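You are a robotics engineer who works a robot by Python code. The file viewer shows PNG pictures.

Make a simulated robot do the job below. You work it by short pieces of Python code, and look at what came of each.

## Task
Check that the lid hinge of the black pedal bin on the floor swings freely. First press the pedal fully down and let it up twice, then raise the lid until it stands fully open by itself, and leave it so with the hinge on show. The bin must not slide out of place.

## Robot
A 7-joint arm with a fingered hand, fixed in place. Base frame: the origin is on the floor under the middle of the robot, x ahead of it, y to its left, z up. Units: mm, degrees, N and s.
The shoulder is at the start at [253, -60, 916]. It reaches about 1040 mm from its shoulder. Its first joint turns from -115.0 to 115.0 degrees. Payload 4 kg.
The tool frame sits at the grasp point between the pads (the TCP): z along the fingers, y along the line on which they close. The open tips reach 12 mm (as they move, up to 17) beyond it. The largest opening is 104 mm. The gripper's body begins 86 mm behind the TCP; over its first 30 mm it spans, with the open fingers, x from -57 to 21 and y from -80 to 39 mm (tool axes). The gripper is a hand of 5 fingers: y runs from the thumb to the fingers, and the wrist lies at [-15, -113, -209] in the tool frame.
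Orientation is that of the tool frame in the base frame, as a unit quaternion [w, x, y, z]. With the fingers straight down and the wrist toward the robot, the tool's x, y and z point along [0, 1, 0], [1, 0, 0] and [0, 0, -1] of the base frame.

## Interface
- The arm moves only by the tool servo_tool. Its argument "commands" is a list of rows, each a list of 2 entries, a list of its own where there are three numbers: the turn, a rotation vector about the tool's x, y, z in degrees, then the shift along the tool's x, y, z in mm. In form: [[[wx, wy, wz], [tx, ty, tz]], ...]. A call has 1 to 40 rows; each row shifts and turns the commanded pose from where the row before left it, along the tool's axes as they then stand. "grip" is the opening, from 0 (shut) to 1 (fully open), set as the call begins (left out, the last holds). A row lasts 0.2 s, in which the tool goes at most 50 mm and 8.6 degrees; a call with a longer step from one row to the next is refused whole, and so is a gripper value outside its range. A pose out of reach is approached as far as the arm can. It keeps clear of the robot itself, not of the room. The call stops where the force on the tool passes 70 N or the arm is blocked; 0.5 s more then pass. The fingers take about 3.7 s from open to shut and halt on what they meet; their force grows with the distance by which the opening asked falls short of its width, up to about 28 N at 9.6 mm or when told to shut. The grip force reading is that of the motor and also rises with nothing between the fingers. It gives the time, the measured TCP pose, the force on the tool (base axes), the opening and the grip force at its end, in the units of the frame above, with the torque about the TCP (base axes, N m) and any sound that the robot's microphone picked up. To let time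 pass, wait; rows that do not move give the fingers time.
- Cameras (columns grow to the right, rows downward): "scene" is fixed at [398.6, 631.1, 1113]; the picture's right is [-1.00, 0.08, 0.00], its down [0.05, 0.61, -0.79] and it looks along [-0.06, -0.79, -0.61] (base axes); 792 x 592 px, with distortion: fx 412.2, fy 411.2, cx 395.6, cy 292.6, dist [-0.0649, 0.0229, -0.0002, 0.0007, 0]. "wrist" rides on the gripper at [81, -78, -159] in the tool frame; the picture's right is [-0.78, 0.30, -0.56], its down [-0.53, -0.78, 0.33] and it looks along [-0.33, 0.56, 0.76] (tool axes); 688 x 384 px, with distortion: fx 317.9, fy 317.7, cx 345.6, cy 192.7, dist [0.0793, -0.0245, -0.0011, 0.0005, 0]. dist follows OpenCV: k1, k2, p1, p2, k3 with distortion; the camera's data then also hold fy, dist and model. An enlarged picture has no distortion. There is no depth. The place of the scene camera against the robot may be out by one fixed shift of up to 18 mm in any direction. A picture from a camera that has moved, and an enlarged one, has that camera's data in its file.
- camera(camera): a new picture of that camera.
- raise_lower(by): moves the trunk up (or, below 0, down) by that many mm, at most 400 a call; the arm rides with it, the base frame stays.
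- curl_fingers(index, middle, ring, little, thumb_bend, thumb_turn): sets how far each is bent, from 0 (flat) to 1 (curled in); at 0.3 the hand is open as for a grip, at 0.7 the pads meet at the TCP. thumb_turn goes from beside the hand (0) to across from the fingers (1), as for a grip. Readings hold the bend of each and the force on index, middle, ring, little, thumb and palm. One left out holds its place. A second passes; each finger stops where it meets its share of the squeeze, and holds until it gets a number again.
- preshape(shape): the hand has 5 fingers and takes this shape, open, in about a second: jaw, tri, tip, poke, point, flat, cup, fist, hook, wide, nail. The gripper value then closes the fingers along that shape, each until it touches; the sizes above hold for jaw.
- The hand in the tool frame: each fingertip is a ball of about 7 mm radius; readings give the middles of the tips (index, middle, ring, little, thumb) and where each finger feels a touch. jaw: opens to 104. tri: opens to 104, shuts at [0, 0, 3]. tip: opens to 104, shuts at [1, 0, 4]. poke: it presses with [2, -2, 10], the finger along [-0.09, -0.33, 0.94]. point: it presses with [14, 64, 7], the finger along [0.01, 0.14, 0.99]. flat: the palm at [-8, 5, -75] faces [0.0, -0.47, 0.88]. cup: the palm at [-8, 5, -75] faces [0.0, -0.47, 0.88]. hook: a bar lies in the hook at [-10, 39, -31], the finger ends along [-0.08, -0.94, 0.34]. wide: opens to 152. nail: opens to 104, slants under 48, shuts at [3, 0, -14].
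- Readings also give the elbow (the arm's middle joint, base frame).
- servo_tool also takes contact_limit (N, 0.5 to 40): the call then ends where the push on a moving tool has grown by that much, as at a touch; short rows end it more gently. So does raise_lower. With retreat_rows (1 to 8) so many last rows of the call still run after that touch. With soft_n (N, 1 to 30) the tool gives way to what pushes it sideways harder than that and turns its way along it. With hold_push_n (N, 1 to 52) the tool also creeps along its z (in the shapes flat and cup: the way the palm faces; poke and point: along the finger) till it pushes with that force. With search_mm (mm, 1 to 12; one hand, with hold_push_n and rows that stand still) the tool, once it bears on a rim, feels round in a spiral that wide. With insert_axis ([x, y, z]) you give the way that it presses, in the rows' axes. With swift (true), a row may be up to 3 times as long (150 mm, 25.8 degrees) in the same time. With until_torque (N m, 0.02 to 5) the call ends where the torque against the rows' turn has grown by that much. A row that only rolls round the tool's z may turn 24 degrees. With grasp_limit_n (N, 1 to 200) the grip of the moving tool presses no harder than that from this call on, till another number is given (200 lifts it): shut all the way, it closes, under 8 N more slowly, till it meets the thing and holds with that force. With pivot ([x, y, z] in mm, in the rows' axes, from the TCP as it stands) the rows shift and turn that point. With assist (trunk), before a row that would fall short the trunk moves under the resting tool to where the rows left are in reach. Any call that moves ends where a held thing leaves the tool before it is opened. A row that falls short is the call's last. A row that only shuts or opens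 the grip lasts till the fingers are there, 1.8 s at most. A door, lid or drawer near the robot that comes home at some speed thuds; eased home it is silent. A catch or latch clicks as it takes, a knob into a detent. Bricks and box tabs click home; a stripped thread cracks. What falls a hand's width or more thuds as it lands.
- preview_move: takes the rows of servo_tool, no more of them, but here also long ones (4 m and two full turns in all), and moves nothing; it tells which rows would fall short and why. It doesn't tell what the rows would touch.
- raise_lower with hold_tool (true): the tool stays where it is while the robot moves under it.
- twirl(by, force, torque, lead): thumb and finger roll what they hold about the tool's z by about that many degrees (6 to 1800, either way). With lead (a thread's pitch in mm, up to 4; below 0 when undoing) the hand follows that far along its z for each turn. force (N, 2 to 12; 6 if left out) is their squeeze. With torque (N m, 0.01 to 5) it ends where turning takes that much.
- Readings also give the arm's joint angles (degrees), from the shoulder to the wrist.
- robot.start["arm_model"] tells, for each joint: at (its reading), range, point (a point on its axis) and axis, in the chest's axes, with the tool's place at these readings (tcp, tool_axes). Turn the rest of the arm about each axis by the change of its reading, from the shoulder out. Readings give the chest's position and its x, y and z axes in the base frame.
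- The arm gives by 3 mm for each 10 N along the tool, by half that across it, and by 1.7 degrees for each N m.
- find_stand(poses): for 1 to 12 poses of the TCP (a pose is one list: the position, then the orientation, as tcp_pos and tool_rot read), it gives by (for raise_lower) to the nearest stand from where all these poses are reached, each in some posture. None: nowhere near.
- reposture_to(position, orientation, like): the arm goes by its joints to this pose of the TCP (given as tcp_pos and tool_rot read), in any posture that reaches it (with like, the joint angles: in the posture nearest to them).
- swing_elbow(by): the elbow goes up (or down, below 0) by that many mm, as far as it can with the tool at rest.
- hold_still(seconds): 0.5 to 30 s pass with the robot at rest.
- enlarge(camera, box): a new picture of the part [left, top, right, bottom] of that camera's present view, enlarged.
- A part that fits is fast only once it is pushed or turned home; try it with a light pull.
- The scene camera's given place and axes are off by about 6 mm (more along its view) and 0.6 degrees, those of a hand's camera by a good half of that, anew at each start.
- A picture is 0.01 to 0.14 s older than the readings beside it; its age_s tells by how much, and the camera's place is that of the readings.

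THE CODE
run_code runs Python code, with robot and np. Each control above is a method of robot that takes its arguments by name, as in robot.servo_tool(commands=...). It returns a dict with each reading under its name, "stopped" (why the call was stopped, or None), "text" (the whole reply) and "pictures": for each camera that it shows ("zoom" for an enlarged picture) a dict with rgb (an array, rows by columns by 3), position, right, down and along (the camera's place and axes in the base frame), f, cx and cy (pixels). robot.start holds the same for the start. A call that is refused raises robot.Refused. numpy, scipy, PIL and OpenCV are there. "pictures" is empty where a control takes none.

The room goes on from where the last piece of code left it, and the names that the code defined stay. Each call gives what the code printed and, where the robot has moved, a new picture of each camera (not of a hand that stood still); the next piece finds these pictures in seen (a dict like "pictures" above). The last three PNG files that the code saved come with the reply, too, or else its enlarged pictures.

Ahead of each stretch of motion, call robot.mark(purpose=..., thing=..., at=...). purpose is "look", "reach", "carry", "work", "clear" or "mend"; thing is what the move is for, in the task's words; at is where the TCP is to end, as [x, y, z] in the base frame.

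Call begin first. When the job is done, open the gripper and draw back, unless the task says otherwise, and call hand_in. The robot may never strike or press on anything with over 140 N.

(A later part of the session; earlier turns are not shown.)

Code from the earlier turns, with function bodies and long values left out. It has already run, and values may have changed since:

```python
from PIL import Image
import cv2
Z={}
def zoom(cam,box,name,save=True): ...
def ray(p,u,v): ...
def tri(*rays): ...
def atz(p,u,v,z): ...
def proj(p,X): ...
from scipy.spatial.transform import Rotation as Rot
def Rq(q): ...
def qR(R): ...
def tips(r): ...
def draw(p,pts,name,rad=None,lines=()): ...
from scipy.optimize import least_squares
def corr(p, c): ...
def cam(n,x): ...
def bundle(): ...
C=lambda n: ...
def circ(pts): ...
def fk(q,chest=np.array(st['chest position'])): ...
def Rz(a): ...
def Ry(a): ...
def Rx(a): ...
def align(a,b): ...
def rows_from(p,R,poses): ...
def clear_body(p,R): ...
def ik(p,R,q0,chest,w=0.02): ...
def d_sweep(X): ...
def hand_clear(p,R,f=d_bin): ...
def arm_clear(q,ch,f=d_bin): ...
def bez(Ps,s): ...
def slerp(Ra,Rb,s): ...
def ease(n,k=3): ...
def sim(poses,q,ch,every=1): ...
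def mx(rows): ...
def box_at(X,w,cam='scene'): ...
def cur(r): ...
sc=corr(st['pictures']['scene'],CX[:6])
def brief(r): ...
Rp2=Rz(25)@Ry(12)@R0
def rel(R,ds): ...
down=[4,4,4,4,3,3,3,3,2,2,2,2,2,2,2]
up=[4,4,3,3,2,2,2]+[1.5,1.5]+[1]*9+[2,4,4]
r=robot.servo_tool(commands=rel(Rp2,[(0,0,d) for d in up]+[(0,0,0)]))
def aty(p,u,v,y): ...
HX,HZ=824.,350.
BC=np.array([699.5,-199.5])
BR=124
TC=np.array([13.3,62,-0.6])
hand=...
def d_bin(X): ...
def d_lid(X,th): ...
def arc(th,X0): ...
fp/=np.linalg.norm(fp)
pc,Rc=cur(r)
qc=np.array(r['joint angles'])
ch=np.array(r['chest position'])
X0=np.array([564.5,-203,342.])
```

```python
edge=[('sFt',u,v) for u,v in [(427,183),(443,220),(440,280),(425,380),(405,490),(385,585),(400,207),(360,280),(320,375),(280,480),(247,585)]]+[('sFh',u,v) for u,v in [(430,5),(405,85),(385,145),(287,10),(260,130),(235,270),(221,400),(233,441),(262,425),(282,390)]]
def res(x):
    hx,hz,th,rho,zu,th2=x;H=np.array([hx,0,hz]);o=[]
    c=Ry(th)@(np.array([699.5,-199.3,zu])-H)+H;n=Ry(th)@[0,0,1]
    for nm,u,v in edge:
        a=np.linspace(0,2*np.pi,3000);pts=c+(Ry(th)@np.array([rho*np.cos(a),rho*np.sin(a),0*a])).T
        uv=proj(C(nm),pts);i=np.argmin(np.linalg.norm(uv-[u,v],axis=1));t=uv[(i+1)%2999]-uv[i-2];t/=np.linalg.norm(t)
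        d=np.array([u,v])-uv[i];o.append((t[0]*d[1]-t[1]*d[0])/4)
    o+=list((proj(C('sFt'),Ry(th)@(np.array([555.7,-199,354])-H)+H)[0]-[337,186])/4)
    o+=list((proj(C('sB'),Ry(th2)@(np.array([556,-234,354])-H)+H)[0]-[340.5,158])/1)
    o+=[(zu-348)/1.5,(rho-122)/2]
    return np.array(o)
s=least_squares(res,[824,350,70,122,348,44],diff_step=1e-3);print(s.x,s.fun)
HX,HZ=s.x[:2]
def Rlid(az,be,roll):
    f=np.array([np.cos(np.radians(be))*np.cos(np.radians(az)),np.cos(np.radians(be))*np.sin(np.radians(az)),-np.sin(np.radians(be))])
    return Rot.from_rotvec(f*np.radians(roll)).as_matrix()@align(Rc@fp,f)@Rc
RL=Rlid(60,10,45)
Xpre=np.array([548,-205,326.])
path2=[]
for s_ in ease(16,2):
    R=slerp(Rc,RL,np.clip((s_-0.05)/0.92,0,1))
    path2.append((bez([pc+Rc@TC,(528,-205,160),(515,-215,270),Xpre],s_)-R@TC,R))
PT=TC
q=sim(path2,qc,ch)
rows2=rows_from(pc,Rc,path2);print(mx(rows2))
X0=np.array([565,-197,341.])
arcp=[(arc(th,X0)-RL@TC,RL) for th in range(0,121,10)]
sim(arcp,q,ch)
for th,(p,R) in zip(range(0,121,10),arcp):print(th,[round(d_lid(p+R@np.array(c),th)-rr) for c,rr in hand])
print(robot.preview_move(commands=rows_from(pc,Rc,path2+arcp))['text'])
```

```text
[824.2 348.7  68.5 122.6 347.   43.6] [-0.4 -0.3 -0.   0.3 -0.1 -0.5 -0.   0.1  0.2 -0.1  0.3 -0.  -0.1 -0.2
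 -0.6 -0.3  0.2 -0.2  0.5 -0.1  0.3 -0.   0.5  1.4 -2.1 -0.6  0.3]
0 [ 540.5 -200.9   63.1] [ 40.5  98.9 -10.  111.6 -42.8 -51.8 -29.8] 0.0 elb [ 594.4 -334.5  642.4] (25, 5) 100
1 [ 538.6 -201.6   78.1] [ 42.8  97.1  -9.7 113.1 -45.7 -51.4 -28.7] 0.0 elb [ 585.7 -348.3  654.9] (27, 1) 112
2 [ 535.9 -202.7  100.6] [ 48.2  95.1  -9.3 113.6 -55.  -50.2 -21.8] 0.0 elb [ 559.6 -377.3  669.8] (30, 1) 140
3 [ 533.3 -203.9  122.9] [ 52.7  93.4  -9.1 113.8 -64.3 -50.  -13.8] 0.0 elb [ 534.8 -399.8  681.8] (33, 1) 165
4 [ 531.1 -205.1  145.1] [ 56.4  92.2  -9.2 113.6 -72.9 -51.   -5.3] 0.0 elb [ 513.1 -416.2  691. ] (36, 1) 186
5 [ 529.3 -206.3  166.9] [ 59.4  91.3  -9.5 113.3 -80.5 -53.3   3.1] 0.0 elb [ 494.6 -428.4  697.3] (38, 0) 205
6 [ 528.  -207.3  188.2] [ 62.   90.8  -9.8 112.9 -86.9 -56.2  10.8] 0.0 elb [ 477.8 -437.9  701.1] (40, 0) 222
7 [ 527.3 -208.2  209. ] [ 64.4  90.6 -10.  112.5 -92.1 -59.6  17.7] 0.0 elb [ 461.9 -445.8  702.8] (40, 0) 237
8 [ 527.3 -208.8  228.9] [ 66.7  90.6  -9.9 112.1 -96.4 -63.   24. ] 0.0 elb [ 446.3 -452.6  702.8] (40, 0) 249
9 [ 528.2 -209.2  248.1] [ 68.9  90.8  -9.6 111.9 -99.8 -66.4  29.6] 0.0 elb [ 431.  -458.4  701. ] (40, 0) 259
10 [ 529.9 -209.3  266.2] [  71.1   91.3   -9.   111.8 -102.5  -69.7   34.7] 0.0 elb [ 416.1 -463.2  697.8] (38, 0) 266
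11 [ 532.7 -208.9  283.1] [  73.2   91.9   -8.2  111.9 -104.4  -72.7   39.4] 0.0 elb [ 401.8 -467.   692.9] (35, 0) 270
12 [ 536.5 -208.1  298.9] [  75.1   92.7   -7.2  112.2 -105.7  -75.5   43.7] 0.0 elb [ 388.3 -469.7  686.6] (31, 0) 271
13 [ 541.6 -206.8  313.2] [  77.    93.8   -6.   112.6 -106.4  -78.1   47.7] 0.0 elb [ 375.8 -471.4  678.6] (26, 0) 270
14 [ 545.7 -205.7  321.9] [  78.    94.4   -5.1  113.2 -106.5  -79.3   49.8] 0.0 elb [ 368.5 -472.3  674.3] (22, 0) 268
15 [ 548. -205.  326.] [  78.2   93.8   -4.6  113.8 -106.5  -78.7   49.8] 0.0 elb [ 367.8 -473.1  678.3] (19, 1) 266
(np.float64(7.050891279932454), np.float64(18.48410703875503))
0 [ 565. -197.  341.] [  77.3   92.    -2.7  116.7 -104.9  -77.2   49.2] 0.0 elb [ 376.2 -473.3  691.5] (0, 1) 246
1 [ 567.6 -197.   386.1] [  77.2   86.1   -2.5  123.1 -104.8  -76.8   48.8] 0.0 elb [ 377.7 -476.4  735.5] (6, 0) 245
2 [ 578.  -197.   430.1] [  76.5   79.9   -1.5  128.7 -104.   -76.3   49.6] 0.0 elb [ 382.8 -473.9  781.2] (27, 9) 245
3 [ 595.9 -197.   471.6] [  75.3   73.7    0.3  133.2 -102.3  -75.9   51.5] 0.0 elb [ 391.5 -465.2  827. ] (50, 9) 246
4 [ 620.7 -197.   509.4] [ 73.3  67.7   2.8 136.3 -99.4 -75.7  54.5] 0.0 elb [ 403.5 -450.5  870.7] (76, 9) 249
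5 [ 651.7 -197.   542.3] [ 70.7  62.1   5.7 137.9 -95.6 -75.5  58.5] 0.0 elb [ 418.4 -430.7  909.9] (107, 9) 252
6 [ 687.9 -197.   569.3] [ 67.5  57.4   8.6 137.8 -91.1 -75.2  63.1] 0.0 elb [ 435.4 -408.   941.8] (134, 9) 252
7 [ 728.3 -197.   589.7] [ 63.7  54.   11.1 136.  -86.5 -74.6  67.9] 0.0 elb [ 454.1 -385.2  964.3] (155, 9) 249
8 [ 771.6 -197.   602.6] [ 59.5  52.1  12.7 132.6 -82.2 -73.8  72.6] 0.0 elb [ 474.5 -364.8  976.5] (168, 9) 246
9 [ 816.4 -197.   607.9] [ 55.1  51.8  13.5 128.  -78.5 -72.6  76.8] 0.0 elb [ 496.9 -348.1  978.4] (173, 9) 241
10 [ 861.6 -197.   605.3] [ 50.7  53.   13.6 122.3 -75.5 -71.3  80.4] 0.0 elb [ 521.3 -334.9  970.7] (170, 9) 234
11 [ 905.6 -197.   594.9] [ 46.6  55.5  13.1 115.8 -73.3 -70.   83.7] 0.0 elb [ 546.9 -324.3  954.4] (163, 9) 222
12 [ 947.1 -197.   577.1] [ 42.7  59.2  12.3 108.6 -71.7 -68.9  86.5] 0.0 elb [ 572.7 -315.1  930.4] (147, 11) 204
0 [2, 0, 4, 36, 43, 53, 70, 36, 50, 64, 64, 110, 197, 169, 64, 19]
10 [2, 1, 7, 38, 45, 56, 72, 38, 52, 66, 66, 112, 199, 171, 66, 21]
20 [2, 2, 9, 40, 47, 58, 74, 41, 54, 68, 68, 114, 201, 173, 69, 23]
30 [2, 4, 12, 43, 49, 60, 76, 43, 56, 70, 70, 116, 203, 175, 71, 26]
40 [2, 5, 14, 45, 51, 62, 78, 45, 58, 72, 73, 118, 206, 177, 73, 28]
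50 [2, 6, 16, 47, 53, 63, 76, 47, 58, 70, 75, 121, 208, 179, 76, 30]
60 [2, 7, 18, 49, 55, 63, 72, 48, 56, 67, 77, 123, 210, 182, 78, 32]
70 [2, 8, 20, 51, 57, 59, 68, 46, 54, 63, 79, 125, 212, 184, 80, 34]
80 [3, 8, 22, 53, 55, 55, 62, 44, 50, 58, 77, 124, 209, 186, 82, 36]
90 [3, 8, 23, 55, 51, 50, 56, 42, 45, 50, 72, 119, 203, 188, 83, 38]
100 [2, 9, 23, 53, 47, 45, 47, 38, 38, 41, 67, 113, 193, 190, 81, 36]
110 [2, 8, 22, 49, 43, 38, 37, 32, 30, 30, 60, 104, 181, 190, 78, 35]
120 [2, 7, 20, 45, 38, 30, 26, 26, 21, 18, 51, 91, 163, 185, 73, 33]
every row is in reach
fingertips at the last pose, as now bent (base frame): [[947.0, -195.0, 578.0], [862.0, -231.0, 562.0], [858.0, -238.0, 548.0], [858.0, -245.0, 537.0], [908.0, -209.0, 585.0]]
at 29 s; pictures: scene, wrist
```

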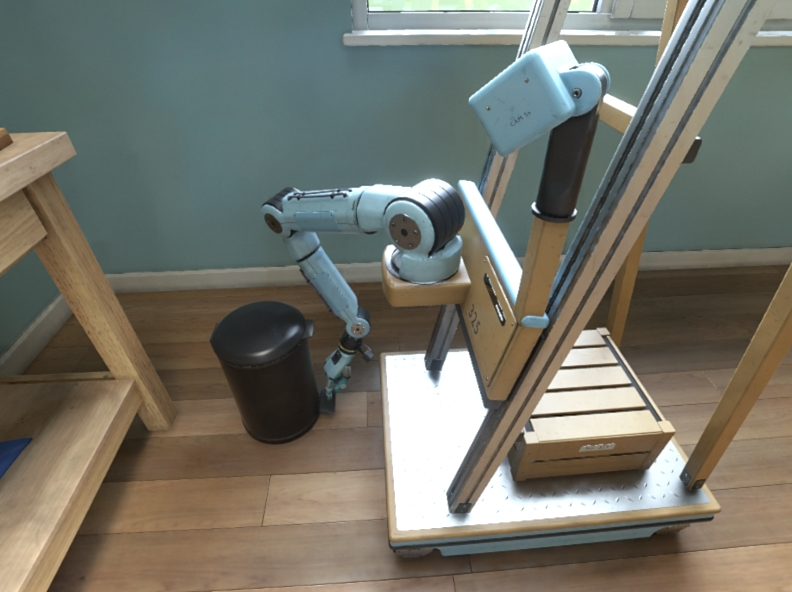

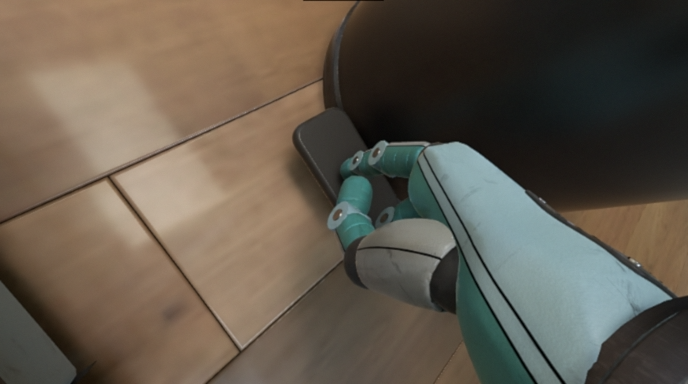

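```python
robot.mark(purpose='reach',thing='lid of the black pedal bin',at=path2[-1][0].round().tolist())
r=robot.servo_tool(commands=rows2);brief(r);print(r.get('heard'),r['joint angles'])
print(np.degrees(Rot.from_matrix(cur(r)[1].T@RL).magnitude()))
r_H=r
zoom('scene',[270,300,350,360],'stabH',False);draw(C('stabH'),[tips(r)[0],tips(r)[4]],'stabH.png',7)
zoom('wrist',[240,60,460,220],'wtabH',False)
draw(C('wtabH'),[tips(r)[0]],'wtabH.png',7,lines=[[(581,-238,354),(556,-238,354),(556,-160,354),(581,-160,354)]])
```

```text
t 32.9 stop None tip [ 545.8 -205.   326. ] tcp [488.9, -186.7, 307.2] F [0.4, -0.7, -0.8] ff [0.1, 0.0, 0.0, 0.1, 0.0, 0.0] idx [13.0, 61.3, -1.0] elb [402.1, -462.2, 674.9] clr 266 {}
None [72.8, 94.3, -8.5, 114.2, -102.8, -84.6, 47.9]
0.21962140344643785
stabH (588, 792, 3) 3989.9 1230.0 -72.2
wtabH (382, 688, 3) 767.9 333.7 316.2
at 33 s; pictures: scene, wrist, stabH.png, wtabH.png
```

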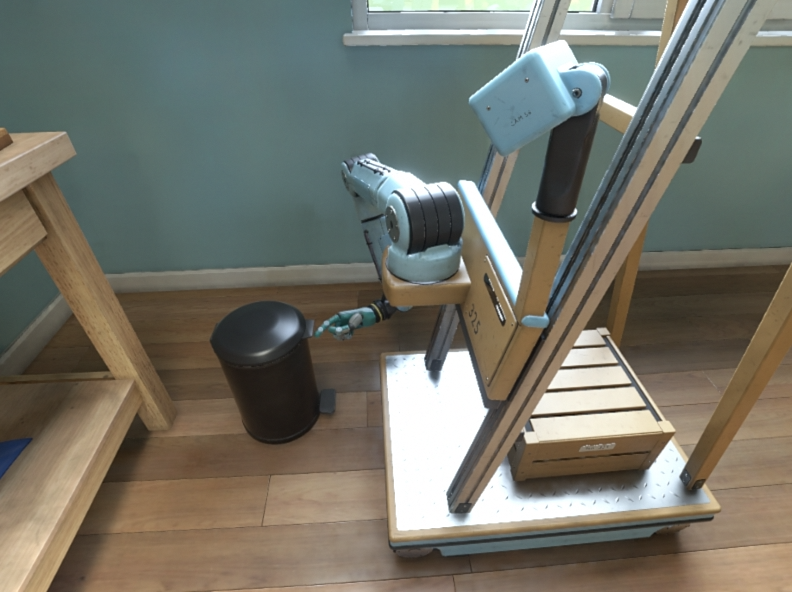

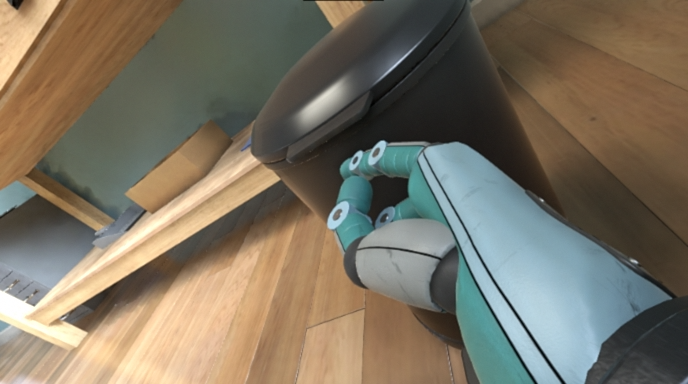

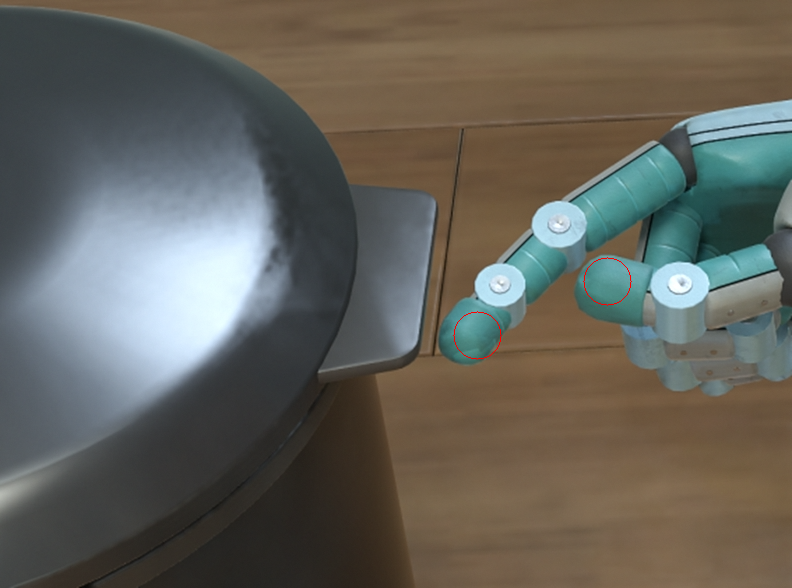

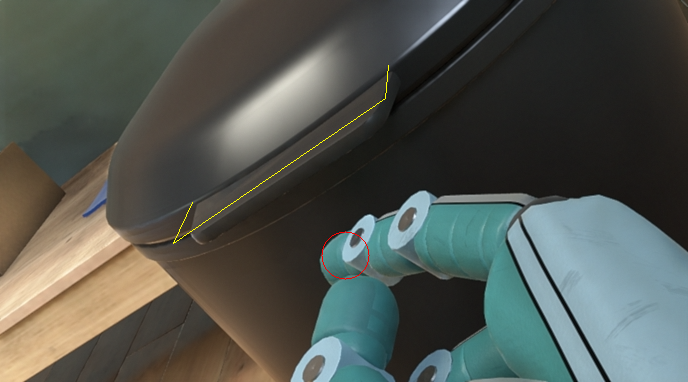

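```python
zoom('wrist',[270,80,400,180],'wtabH2')
print(tri(ray(C('stabH'),433,197),ray(C('wtabH'),388,110)),tri(ray(C('stabH'),413,358),ray(C('wtabH'),196,237)))
print(tri(ray(C('stabH'),352,187),ray(C('wtabH'),398,75)),tri(ray(C('stabH'),319,375),ray(C('wtabH'),203,201)))
```

```text
wtabH2 (382, 688, 3) 1228.6 384.5 431.1
(array([ 558. , -236.5,  350.7]), [0.4, 0.4]) (array([ 556.8, -167.7,  352.1]), [1.1, 1.1])
(array([ 580.7, -239.8,  351.4]), [1.6, 1.6]) (array([ 582. , -163.3,  352.4]), [0.5, 0.5])
at 33 s; pictures: wtabH2.png
```

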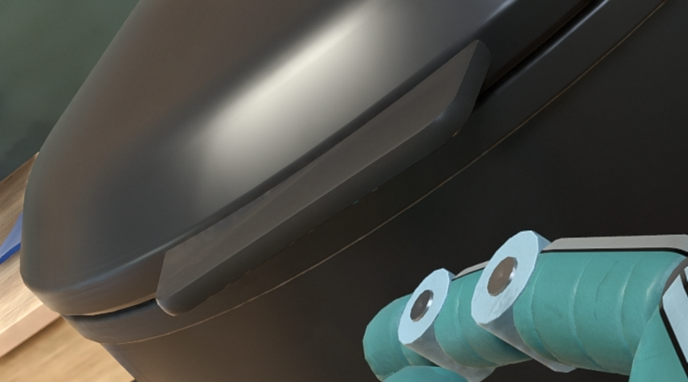

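```python
HX,HZ=824.5,346.5
pc,Rc=cur(r)
TB=np.array(r['fingertips'][0])+3.5*fp
b0=pc+Rc@TB;print(b0)
B0=np.array([565.5,-198,340.])
pts=[bez([b0,(562,-199,326),(566,-198,326),B0],s_) for s_ in (0.12,0.3,0.55,0.8,1.0)]+[arc(th,B0) for th in (1.5,3.5,6.5,10,14,18,21)]
robot.mark(purpose='work',thing='lid of the black pedal bin',at=(arc(103,B0)-Rc@TB).round().tolist())
r=robot.servo_tool(commands=rows_from(pc,Rc,[(p-Rc@TB,Rc) for p in pts]));brief(r);print(r.get('heard'))
def ballpol(r):
    p,R=cur(r);b=p+R@(np.array(r['fingertips'][0])+3.5*fp);return b,np.hypot(b[0]-HX,b[2]-HZ),np.degrees(np.arctan2(b[2]-HZ,HX-b[0]))
print(ballpol(r))
zoom('scene',[190,260,390,460],'sI')
zoom('scene',box_at(tips(r)[0],70),'stabI')
zoom('wrist',[290,110,420,210],'wtabI')
```

```text
[ 547.6 -202.   325.3]
t 35.9 stop None tip [ 583.5 -201.5  435.5] tcp [523.8, -183.6, 415.7] F [-0.2, 0.2, -0.7] ff [1.1, 0.0, 0.0, 0.1, 0.0, 0.0] idx [14.4, 63.8, 0.4] elb [432.7, -457.8, 785.8] clr 246 {'touch': [[18.6, 69.2, -3.6], None, None, None, None]}
None
(array([ 585.3, -198.5,  434.8]), np.float64(255.01904047600777), np.float64(20.268206643714638))
sI (588, 792, 3) 1179.6 705.8 94.8
stabI (588, 792, 3) 4525.7 1473.6 161.6
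wtabI (382, 688, 3) 1220.9 308.3 315.8
at 36 s; pictures: scene, wrist, sI.png, stabI.png, wtabI.png
```

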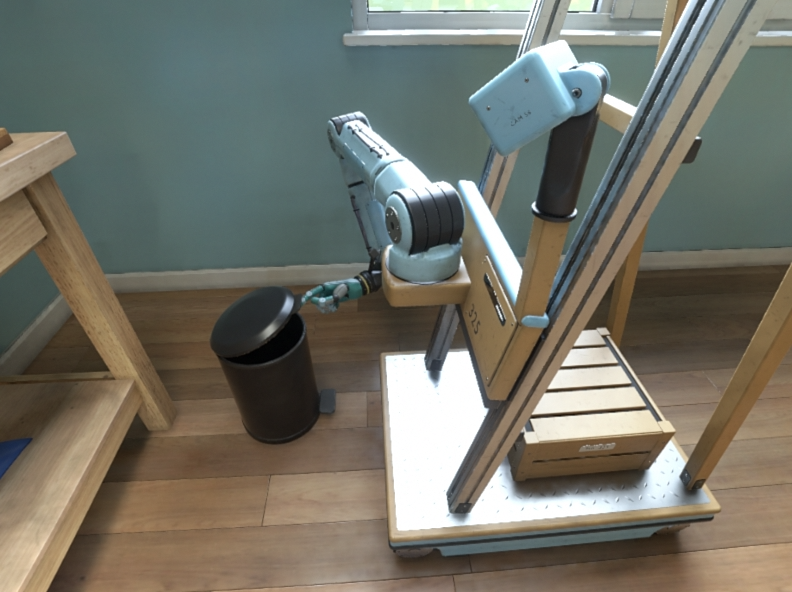

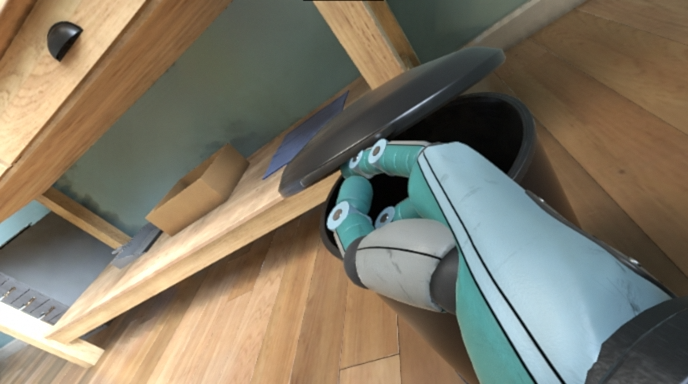

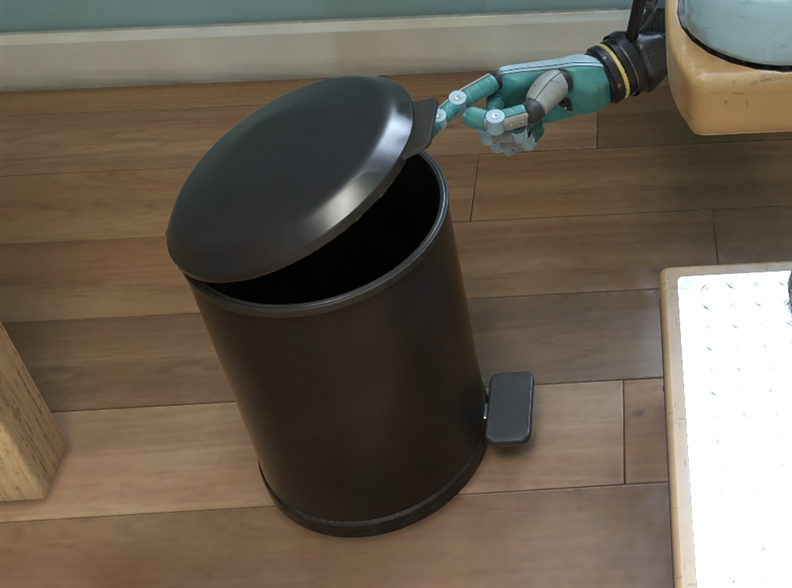

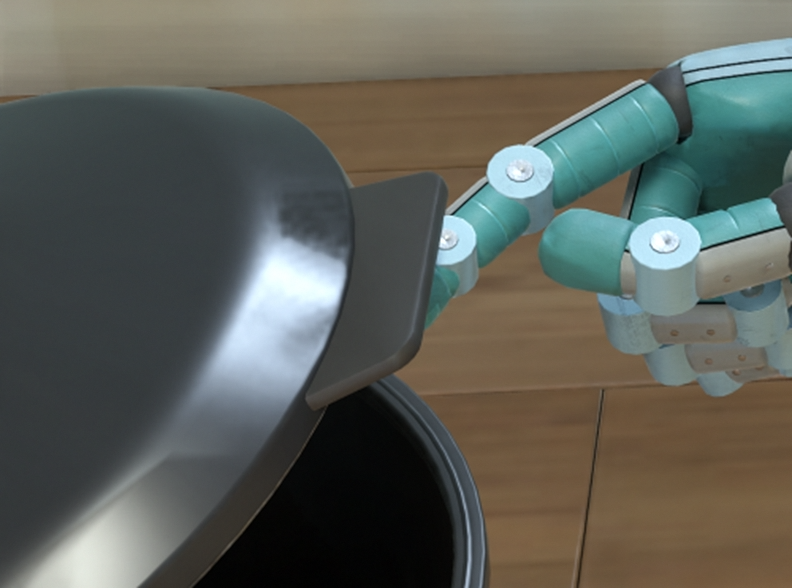

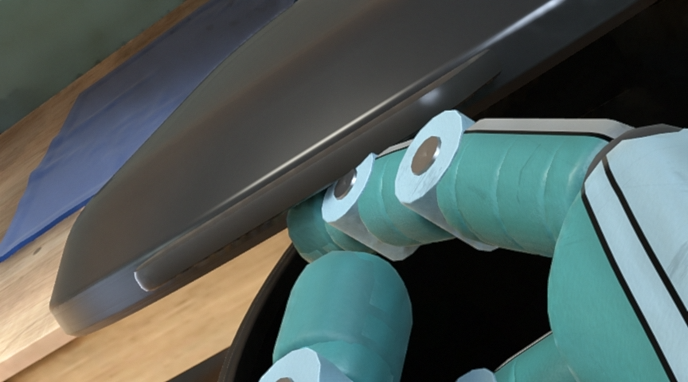

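```python
pc,Rc=cur(r);b,rho,ph=ballpol(r)
off=b-pc
phs=[23,27,32,38,44,50,56,62,67,72,76,79.5,82.5,85,87,88.5]
def pol(rho,ph,y):return np.array([HX-rho*np.cos(np.radians(ph)),y,HZ+rho*np.sin(np.radians(ph))])
poses=[(pol(min(256.5,rho+0.5*(i+1)),a,b[1])-off,Rc) for i,a in enumerate(phs)]
r=robot.servo_tool(commands=rows_from(pc,Rc,poses));brief(r);print(r.get('heard'),ballpol(r))
zoom('scene',[140,200,420,450],'sJ')
zoom('scene',box_at(tips(r)[0],90),'stabJ')
```

```text
t 39.6 stop None tip [ 814.  -198.1  603.6] tcp [754.3, -180.4, 583.7] F [0.2, -0.4, -0.1] ff [0.1, 0.0, 0.0, 0.0, 0.0, 0.1] idx [14.4, 63.8, 0.4] elb [509.9, -335.9, 981.7] clr 138 {}
None (array([ 815.8, -195.1,  603. ]), np.float64(256.658136076144), np.float64(88.04953062394335))
sJ (588, 792, 3) 938.6 668.2 216.8
stabJ (588, 792, 3) 3449.0 2167.2 625.2
at 40 s; pictures: scene, wrist, sJ.png, stabJ.png
```

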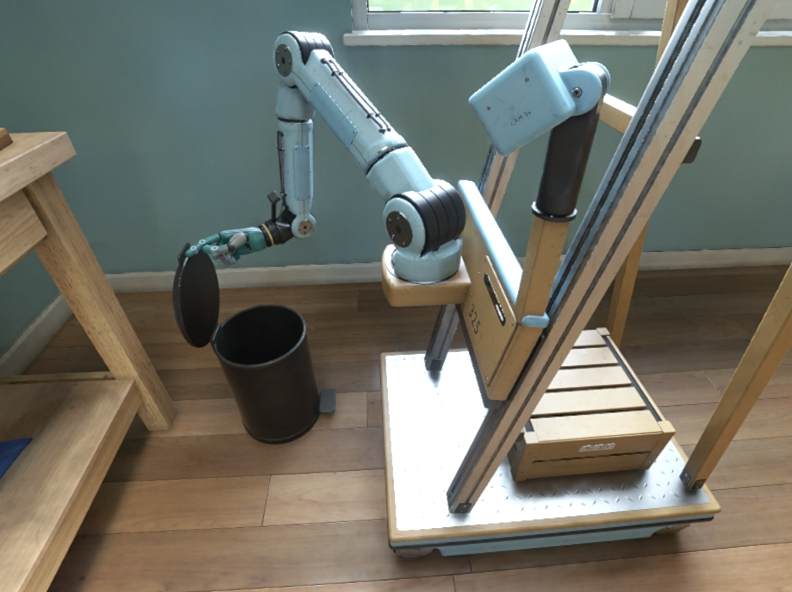

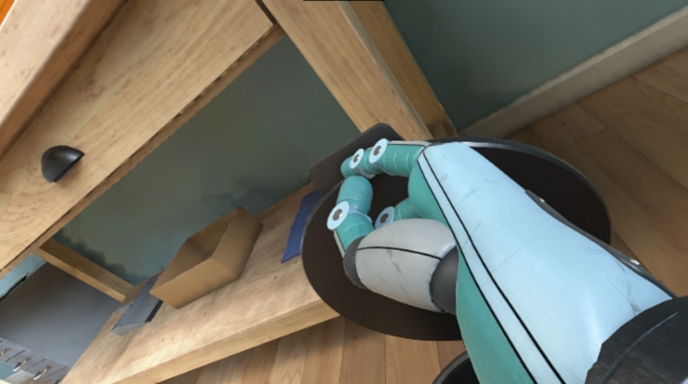

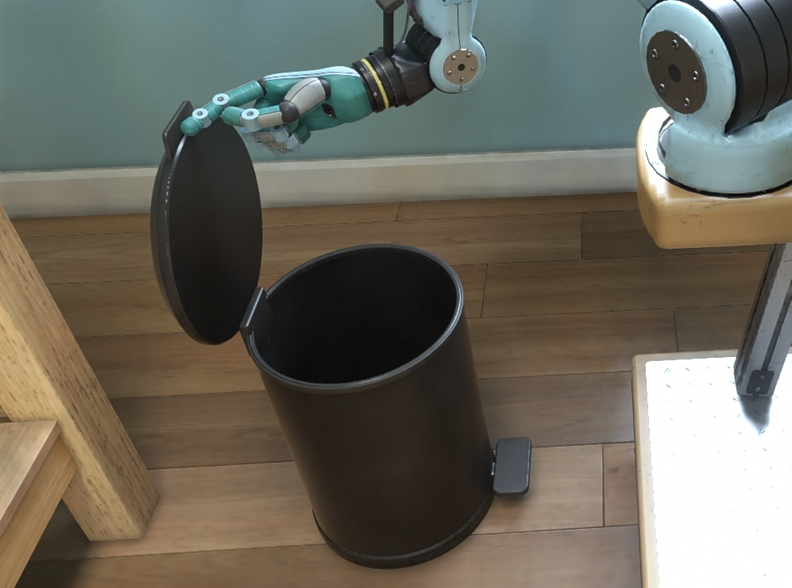

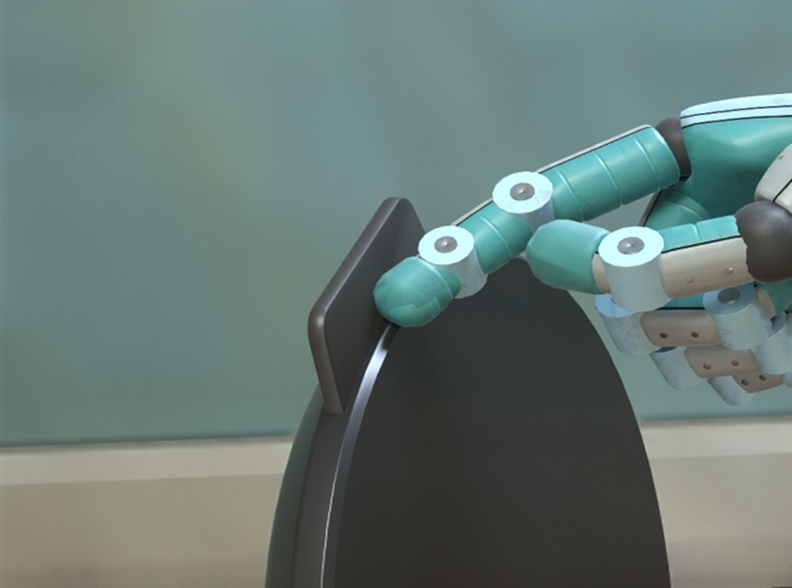

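```python
import time
time.sleep(2)
k=robot.enlarge(camera='scene',box=[140,200,420,450]);Z['sK']=k['pictures']['zoom'];print(k['text'][:200])
Image.fromarray(Z['sK']['rgb']).save('sK.png')
zoom('scene',box_at(tips(r)[0],90),'stabK')
def lid_angle(nm,u,v,X=(556,-234,354)):
    H=np.array([824.2,0,348.7]);ths=np.arange(0,130,0.1)
    d=[np.linalg.norm(proj(C(nm),Ry(t)@(np.array(X)-H)+H)[0]-[u,v]) for t in ths];i=np.argmin(d);return ths[i],d[i]
print(lid_angle('stabJ',396,200))
```

```text
2.28 times; it has an f, cx and cy of its own
stabK (588, 792, 3) 3449.0 2167.2 625.2
(np.float64(88.9), np.float64(7.4463168566392754))
at 40 s; pictures: sK.png, stabK.png
```

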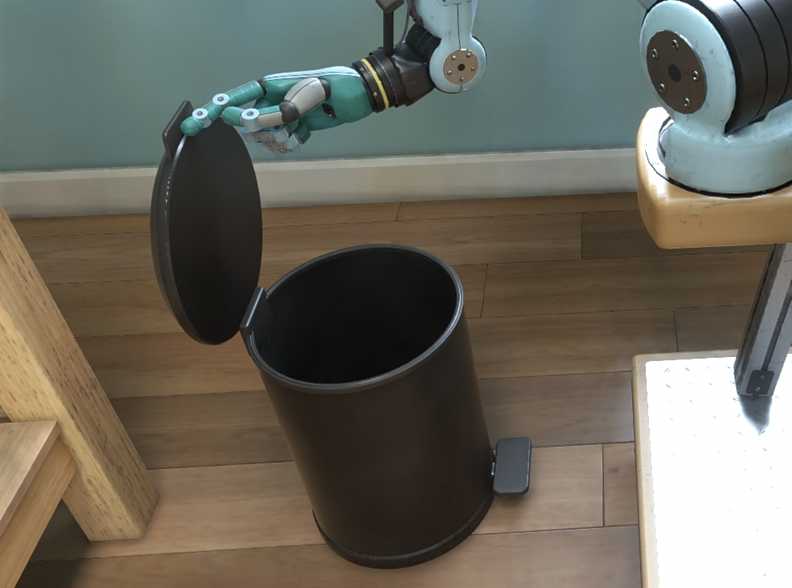

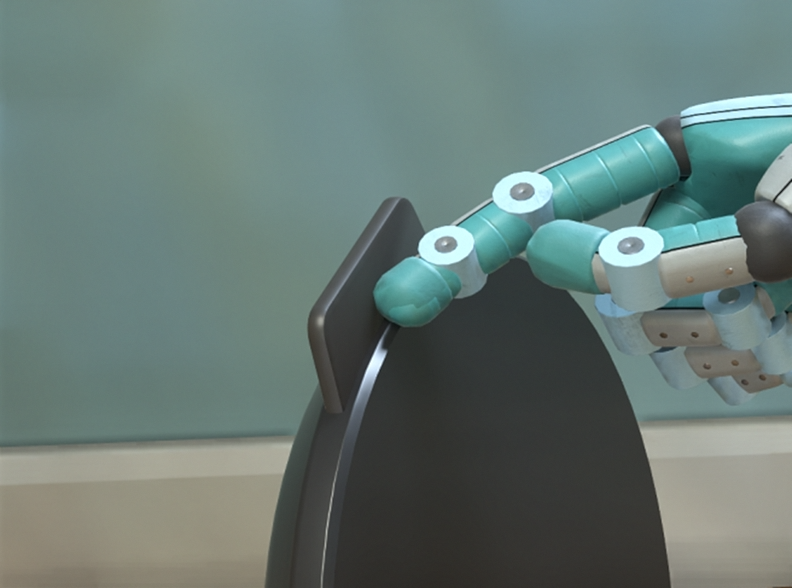

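```python
pc,Rc=cur(r);b,rho,ph=ballpol(r);off=b-pc
phs=np.arange(ph+0.8,100.2,0.8)
robot.mark(purpose='work',thing='lid of the black pedal bin',at=(pol(rho,phs[-1],b[1])-off).round().tolist())
r=robot.servo_tool(commands=rows_from(pc,Rc,[(pol(rho,a,b[1])-off,Rc) for a in phs]),contact_limit=1.5);brief(r);print(r.get('heard'),ballpol(r))
zoom('scene',[140,200,420,450],'sL')
zoom('scene',box_at(tips(r)[0],90),'stabL')
```

```text
t 41.9 stop stopped in row 9: the force on the tool changed by as much as was asked; the commanded pose now lies on the row's line, as far along as the tool got tip [ 835.7 -198.8  604.5] tcp [778.0, -181.0, 584.9] F [-0.5, -0.9, -1.0] ff [0.3, 0.1, 0.0, 0.0, 0.0, 0.1] idx [14.0, 61.9, -0.2] elb [519.1, -330.9, 975.0] clr 126 {}
None (array([ 837.4, -195.9,  603.9]), np.float64(257.680577293376), np.float64(92.87364560082003))
sL (588, 792, 3) 938.6 668.2 216.8
stabL (588, 792, 3) 3436.4 2239.5 624.4
at 42 s; pictures: scene, wrist, sL.png, stabL.png
```

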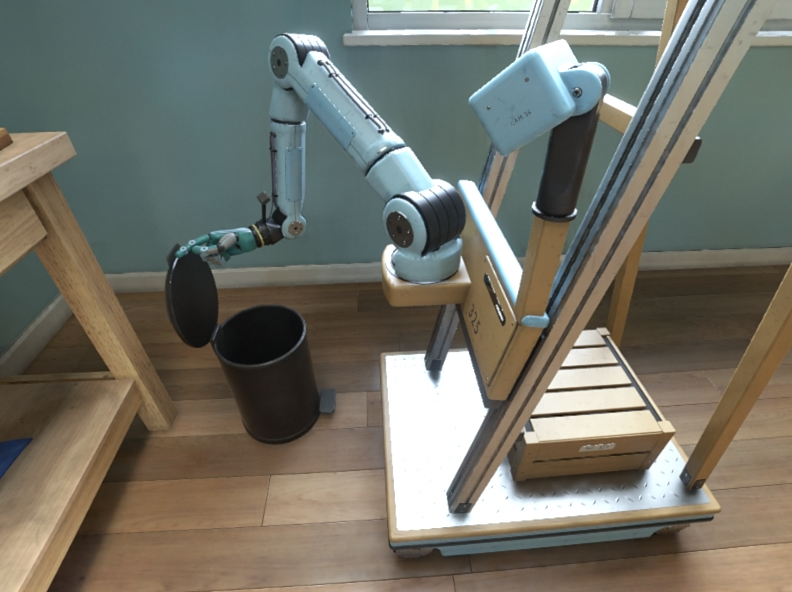

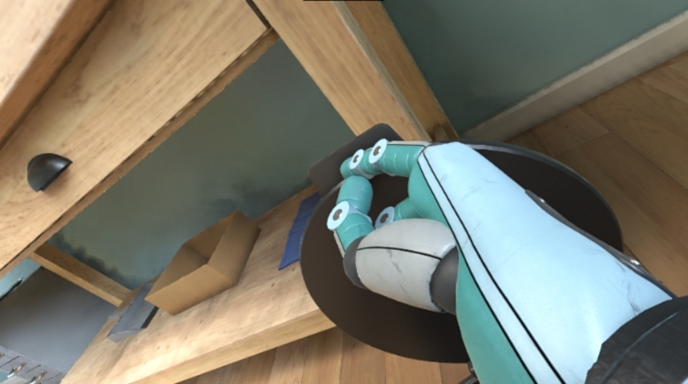

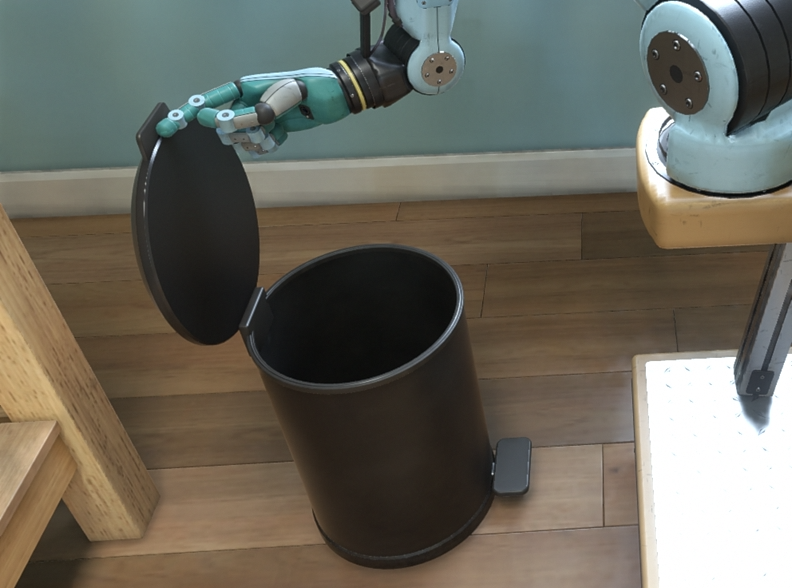

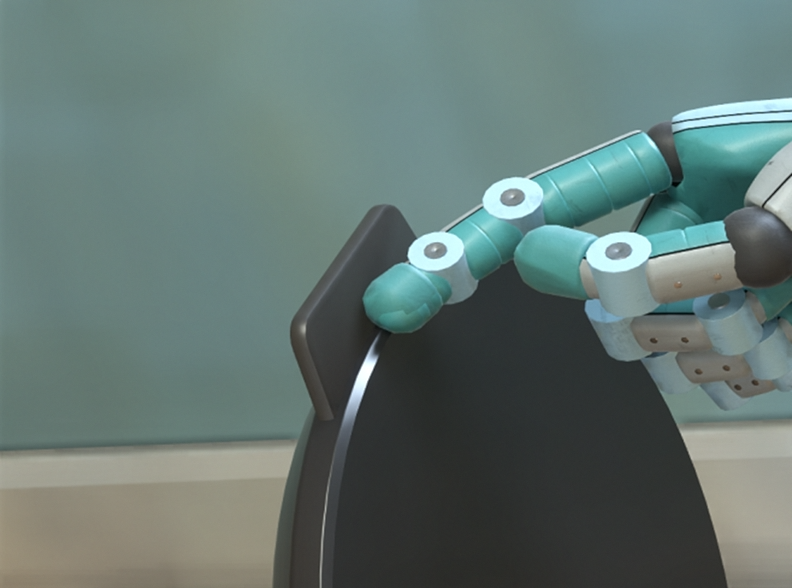

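```python
print(lid_angle('stabL',382,207))
bxL=box_at(tips(r)[0],90)
pc,Rc=cur(r)
r=robot.servo_tool(commands=rel(Rc,[(1.5,0,-0.1)]*2+[(0,0,0)]*3));brief(r);print(r.get('heard'),ballpol(r))
zoom('scene',[140,200,420,450],'sM')
zoom('scene',bxL,'stabM')
def shift(a,b,box):
    l,t,rr,bb=box
    A=cv2.cvtColor(Z[a]['rgb'],cv2.COLOR_RGB2GRAY).astype(np.float32);B=cv2.cvtColor(Z[b]['rgb'],cv2.COLOR_RGB2GRAY).astype(np.float32)
    M=np.eye(2,3,dtype=np.float32)
    cc,M=cv2.findTransformECC(A[t:bb,l:rr],B[t:bb,l:rr],M,cv2.MOTION_TRANSLATION,(3,100,1e-5),None,3)
    return np.round(M[:,2],2).tolist(),round(cc,3)
print('tab',shift('stabL','stabM',(270,290,345,450)),'rim',shift('sL','sM',(300,235,475,320)),'base',shift('sL','sM',(305,500,490,580)))
```

```text
(np.float64(94.4), np.float64(6.342195250668895))
t 43.4 stop None tip [ 837.4 -198.4  604.2] tcp [780.3, -182.1, 584.8] F [-4.7, -1.1, 0.7] ff [5.0, 0.0, 0.1, 0.0, 0.0, 0.0] idx [14.3, 60.8, 1.2] elb [521.6, -331.9, 978.6] clr 127 {'mean force': [-4.01, -1.25, 0.06], 'touch': [[10.1, 67.2, 5.4], None, None, None, None]}
None (array([ 839.2, -195.4,  603.6]), np.float64(257.51176966539293), np.float64(93.26178019370404))
sM (588, 792, 3) 938.6 668.2 216.8
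stabM (588, 792, 3) 3436.4 2239.5 624.4
tab ([-0.3499999940395355, 0.14000000059604645], 0.983) rim ([-0.07999999821186066, -0.0], 1.0) base ([-0.029999999329447746, -0.029999999329447746], 1.0)
at 43 s; pictures: scene, wrist, sM.png, stabM.png
```

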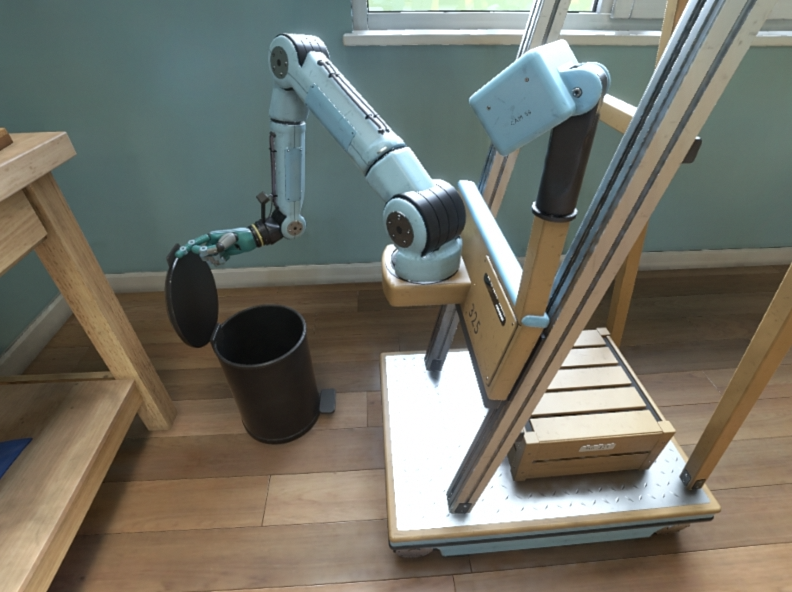

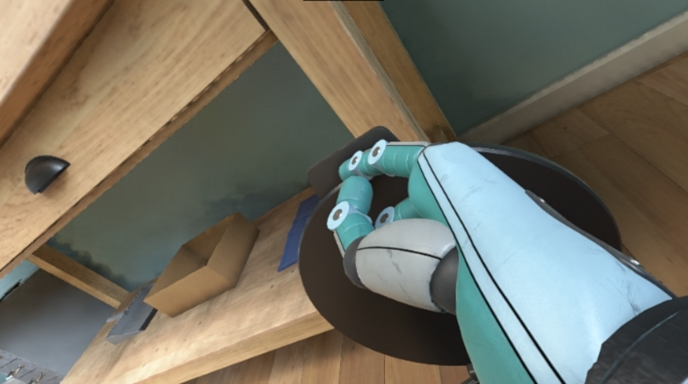

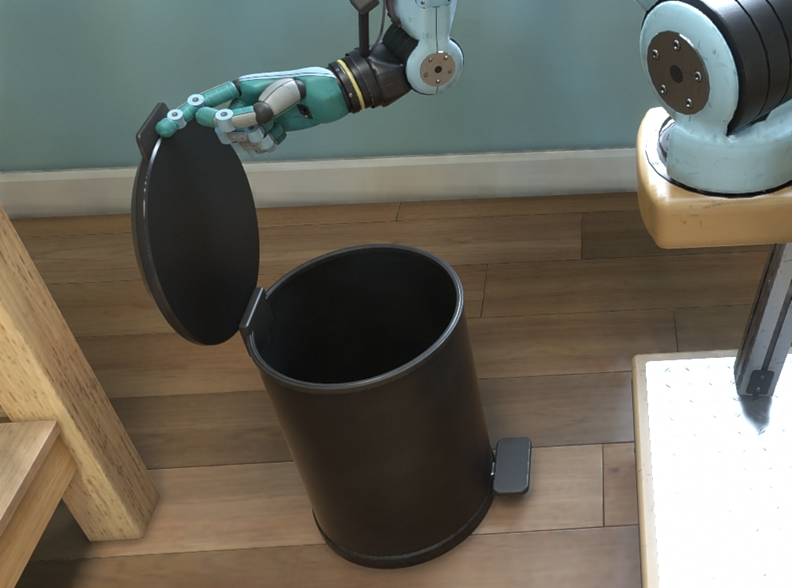

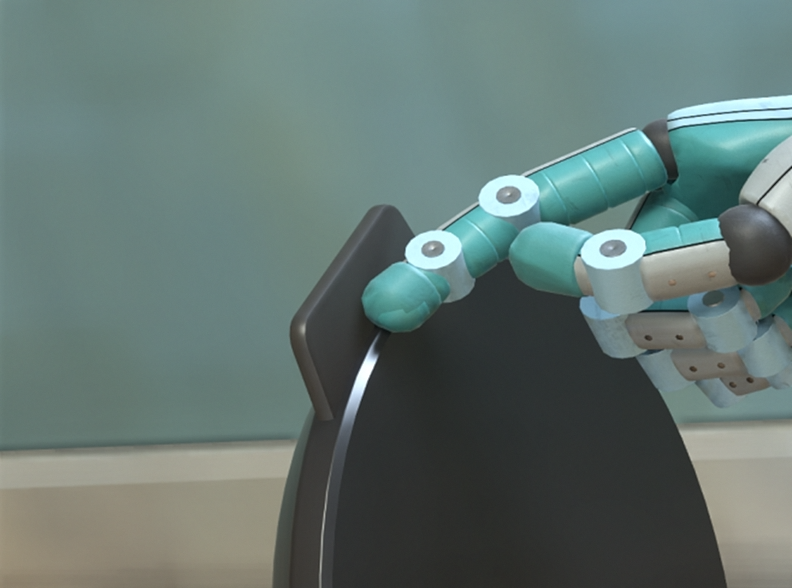

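```python
pc,Rc=cur(r)
end=pc+[-130,-170,90]
poses=[(bez([pc,pc+[-70,-5,10],pc+[-115,-90,60],end],s_),Rc) for s_ in ease(10,3)]
rows=rows_from(pc,Rc,poses);pv=robot.preview_move(commands=rows);print(mx(rows),pv['text'],'wall',atz(sc,250,288,0))
if 'every row is in reach' in pv['text']:
    robot.mark(purpose='clear',thing='lid of the black pedal bin',at=end.round().tolist())
    r=robot.servo_tool(commands=rows,grip=1);print(r['text'])
zoom('scene',[140,200,420,450],'sN')
zoom('scene',bxL,'stabN')
zoom('scene',[230,390,340,460],'sbaseN')
print('tab',shift('stabM','stabN',(270,290,345,450)),'base',shift('sbase','sbaseN',(80,250,650,450)),'pedal',shift('sbase','sbaseN',(630,15,780,230)))
```

```text
(np.float64(0.0), np.float64(38.512483980185294)) every row is in reach
fingertips at the last pose, as now bent (base frame): [[709.0, -367.0, 693.0], [625.0, -404.0, 677.0], [621.0, -411.0, 663.0], [621.0, -418.0, 652.0], [671.0, -382.0, 700.0]] wall [ 942.9 -883.5    0. ]
time: 46.7
tcp_pos: [652.8, -351.0, 673.8]
tool_rot: [-0.327, 0.624, 0.472, 0.53]
wrist_force: [-0.3, -0.3, -0.2]
moment: [0.01, 0.0, -0.02]
opening: 0.0
gripper_force: 0.0
shape: point
bend: [0.28, 1.0, 1.0, 1.0, 0.99, 0.88]
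finger forces: [0.0, 0.0, 0.0, 0.0, 0.0, 0.1]
fingertips: [[14.0, 63.2, 0.4], [-10.9, -7.3, -57.5], [-25.8, -9.2, -62.8], [-37.6, -8.3, -66.2], [17.1, 31.8, -26.5]]
joint angles: [65.7, 42.0, -1.7, 117.3, -100.2, -87.6, 98.0]
elbow: [409.5, -344.9, 1035.6]
joints allow a turn about the tool's z of: [70.0, -140.0]
trunk travel left (down, up): [-282.0, 628.0]
chest position: [285.6, -1.8, 746.0]
chest axes: [[1.0, 0.0, -0.001], [0.0, 1.0, 0.0011], [0.001, -0.0011, 1.0]]
sN (588, 792, 3) 938.6 668.2 216.8
stabN (588, 792, 3) 3436.4 2239.5 624.4
sbaseN (588, 792, 3) 2884.3 1183.3 -648.9
tab ([0.1599999964237213, -0.07000000029802322], 0.998) base ([-0.20000000298023224, -0.20000000298023224], 0.999) pedal ([-0.3400000035762787, -0.14000000059604645], 0.99)
at 47 s; pictures: scene, wrist, sN.png, stabN.png, sbaseN.png
```

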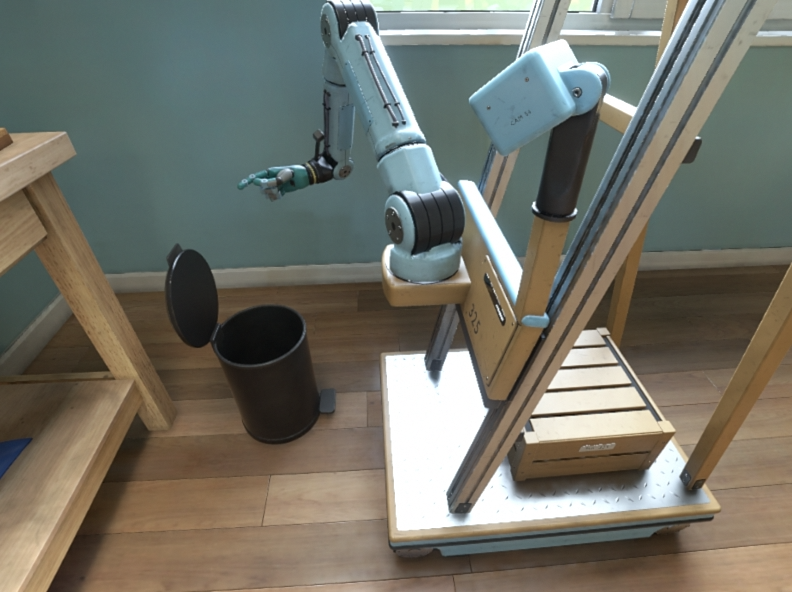

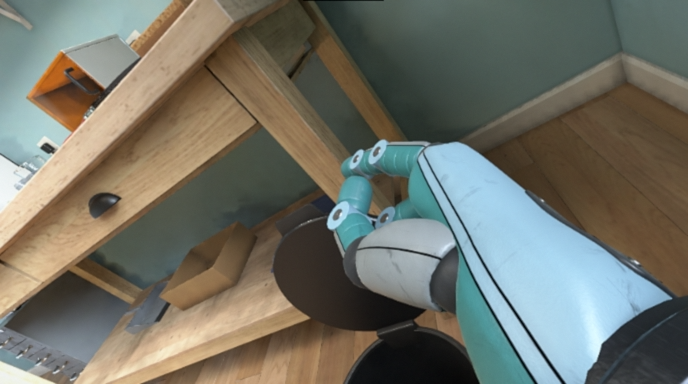

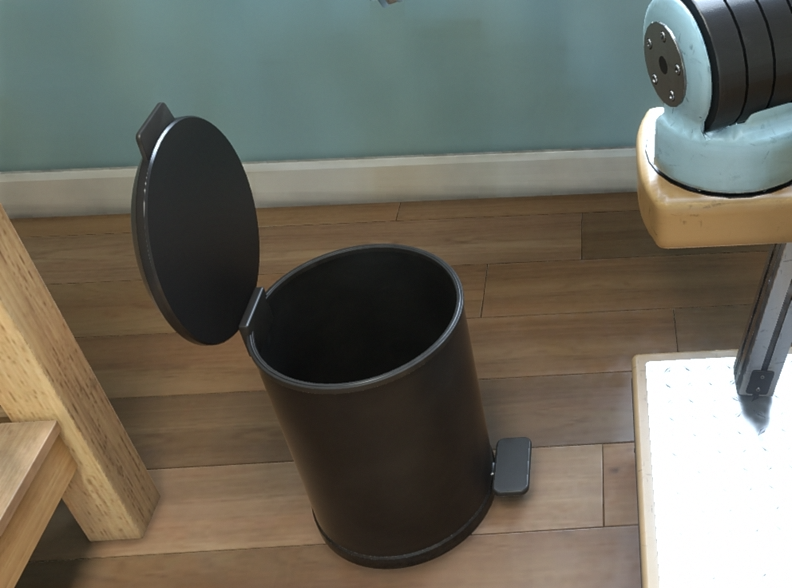

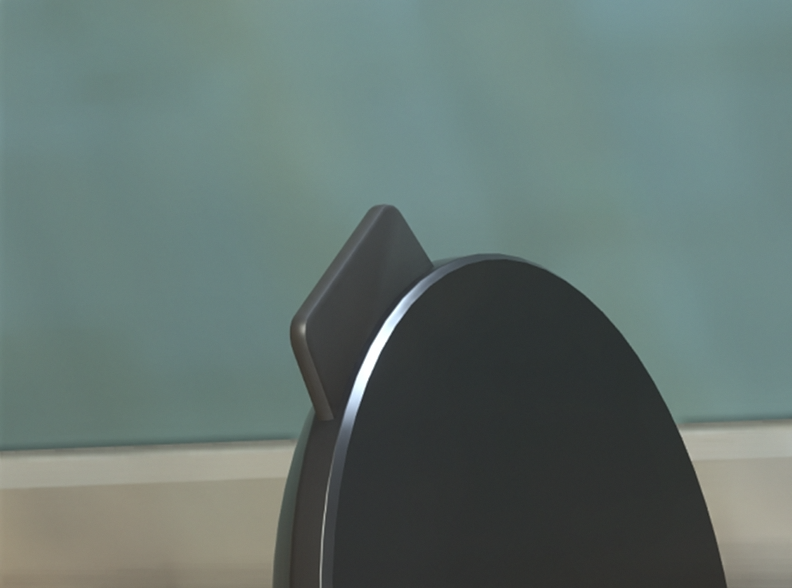

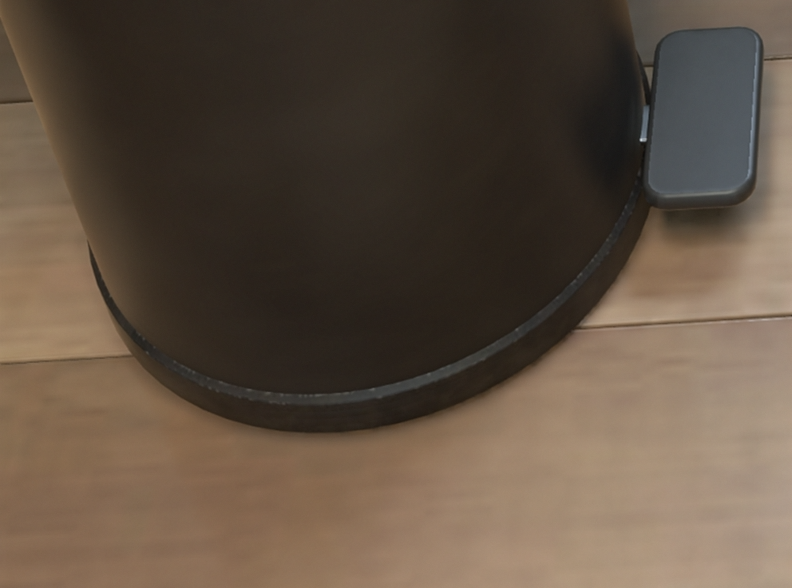

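```python
r=robot.preshape(shape='jaw');print(r['text'])
zoom('scene',bxL,'stabO',False)
zoom('scene',[140,200,420,450],'sO')
print('tab',shift('stabN','stabO',(270,190,450,450)))
```

```text
time: 47.6
tcp_pos: [652.9, -350.7, 673.8]
tool_rot: [-0.327, 0.624, 0.472, 0.53]
wrist_force: [0.8, -0.5, -0.6]
moment: [-0.02, 0.03, 0.01]
opening: 93.4
gripper_force: 0.0
shape: jaw
bend: [0.31, 0.36, 0.37, 0.4, 0.32, 0.96]
finger forces: [0.0, 0.0, 0.1, 0.0, 0.0, 0.1]
fingertips: [[6.4, 58.1, 3.2], [-11.0, 50.9, 4.1], [-26.8, 49.3, 1.7], [-43.2, 48.0, -15.3], [0.2, -55.2, 3.2]]
joint angles: [65.7, 42.0, -1.7, 117.3, -100.2, -87.6, 98.0]
elbow: [409.5, -344.9, 1035.6]
trunk travel left (down, up): [-282.0, 628.0]
chest position: [285.7, -1.8, 746.0]
chest axes: [[1.0, 0.0, -0.001], [0.0, 1.0, 0.0011], [0.001, -0.0011, 1.0]]
stabO (588, 792, 3) 3436.4 2239.5 624.4
sO (588, 792, 3) 938.6 668.2 216.8
tab ([-0.0, -0.0], 1.0)
at 49 s; pictures: scene, wrist, sO.png
```

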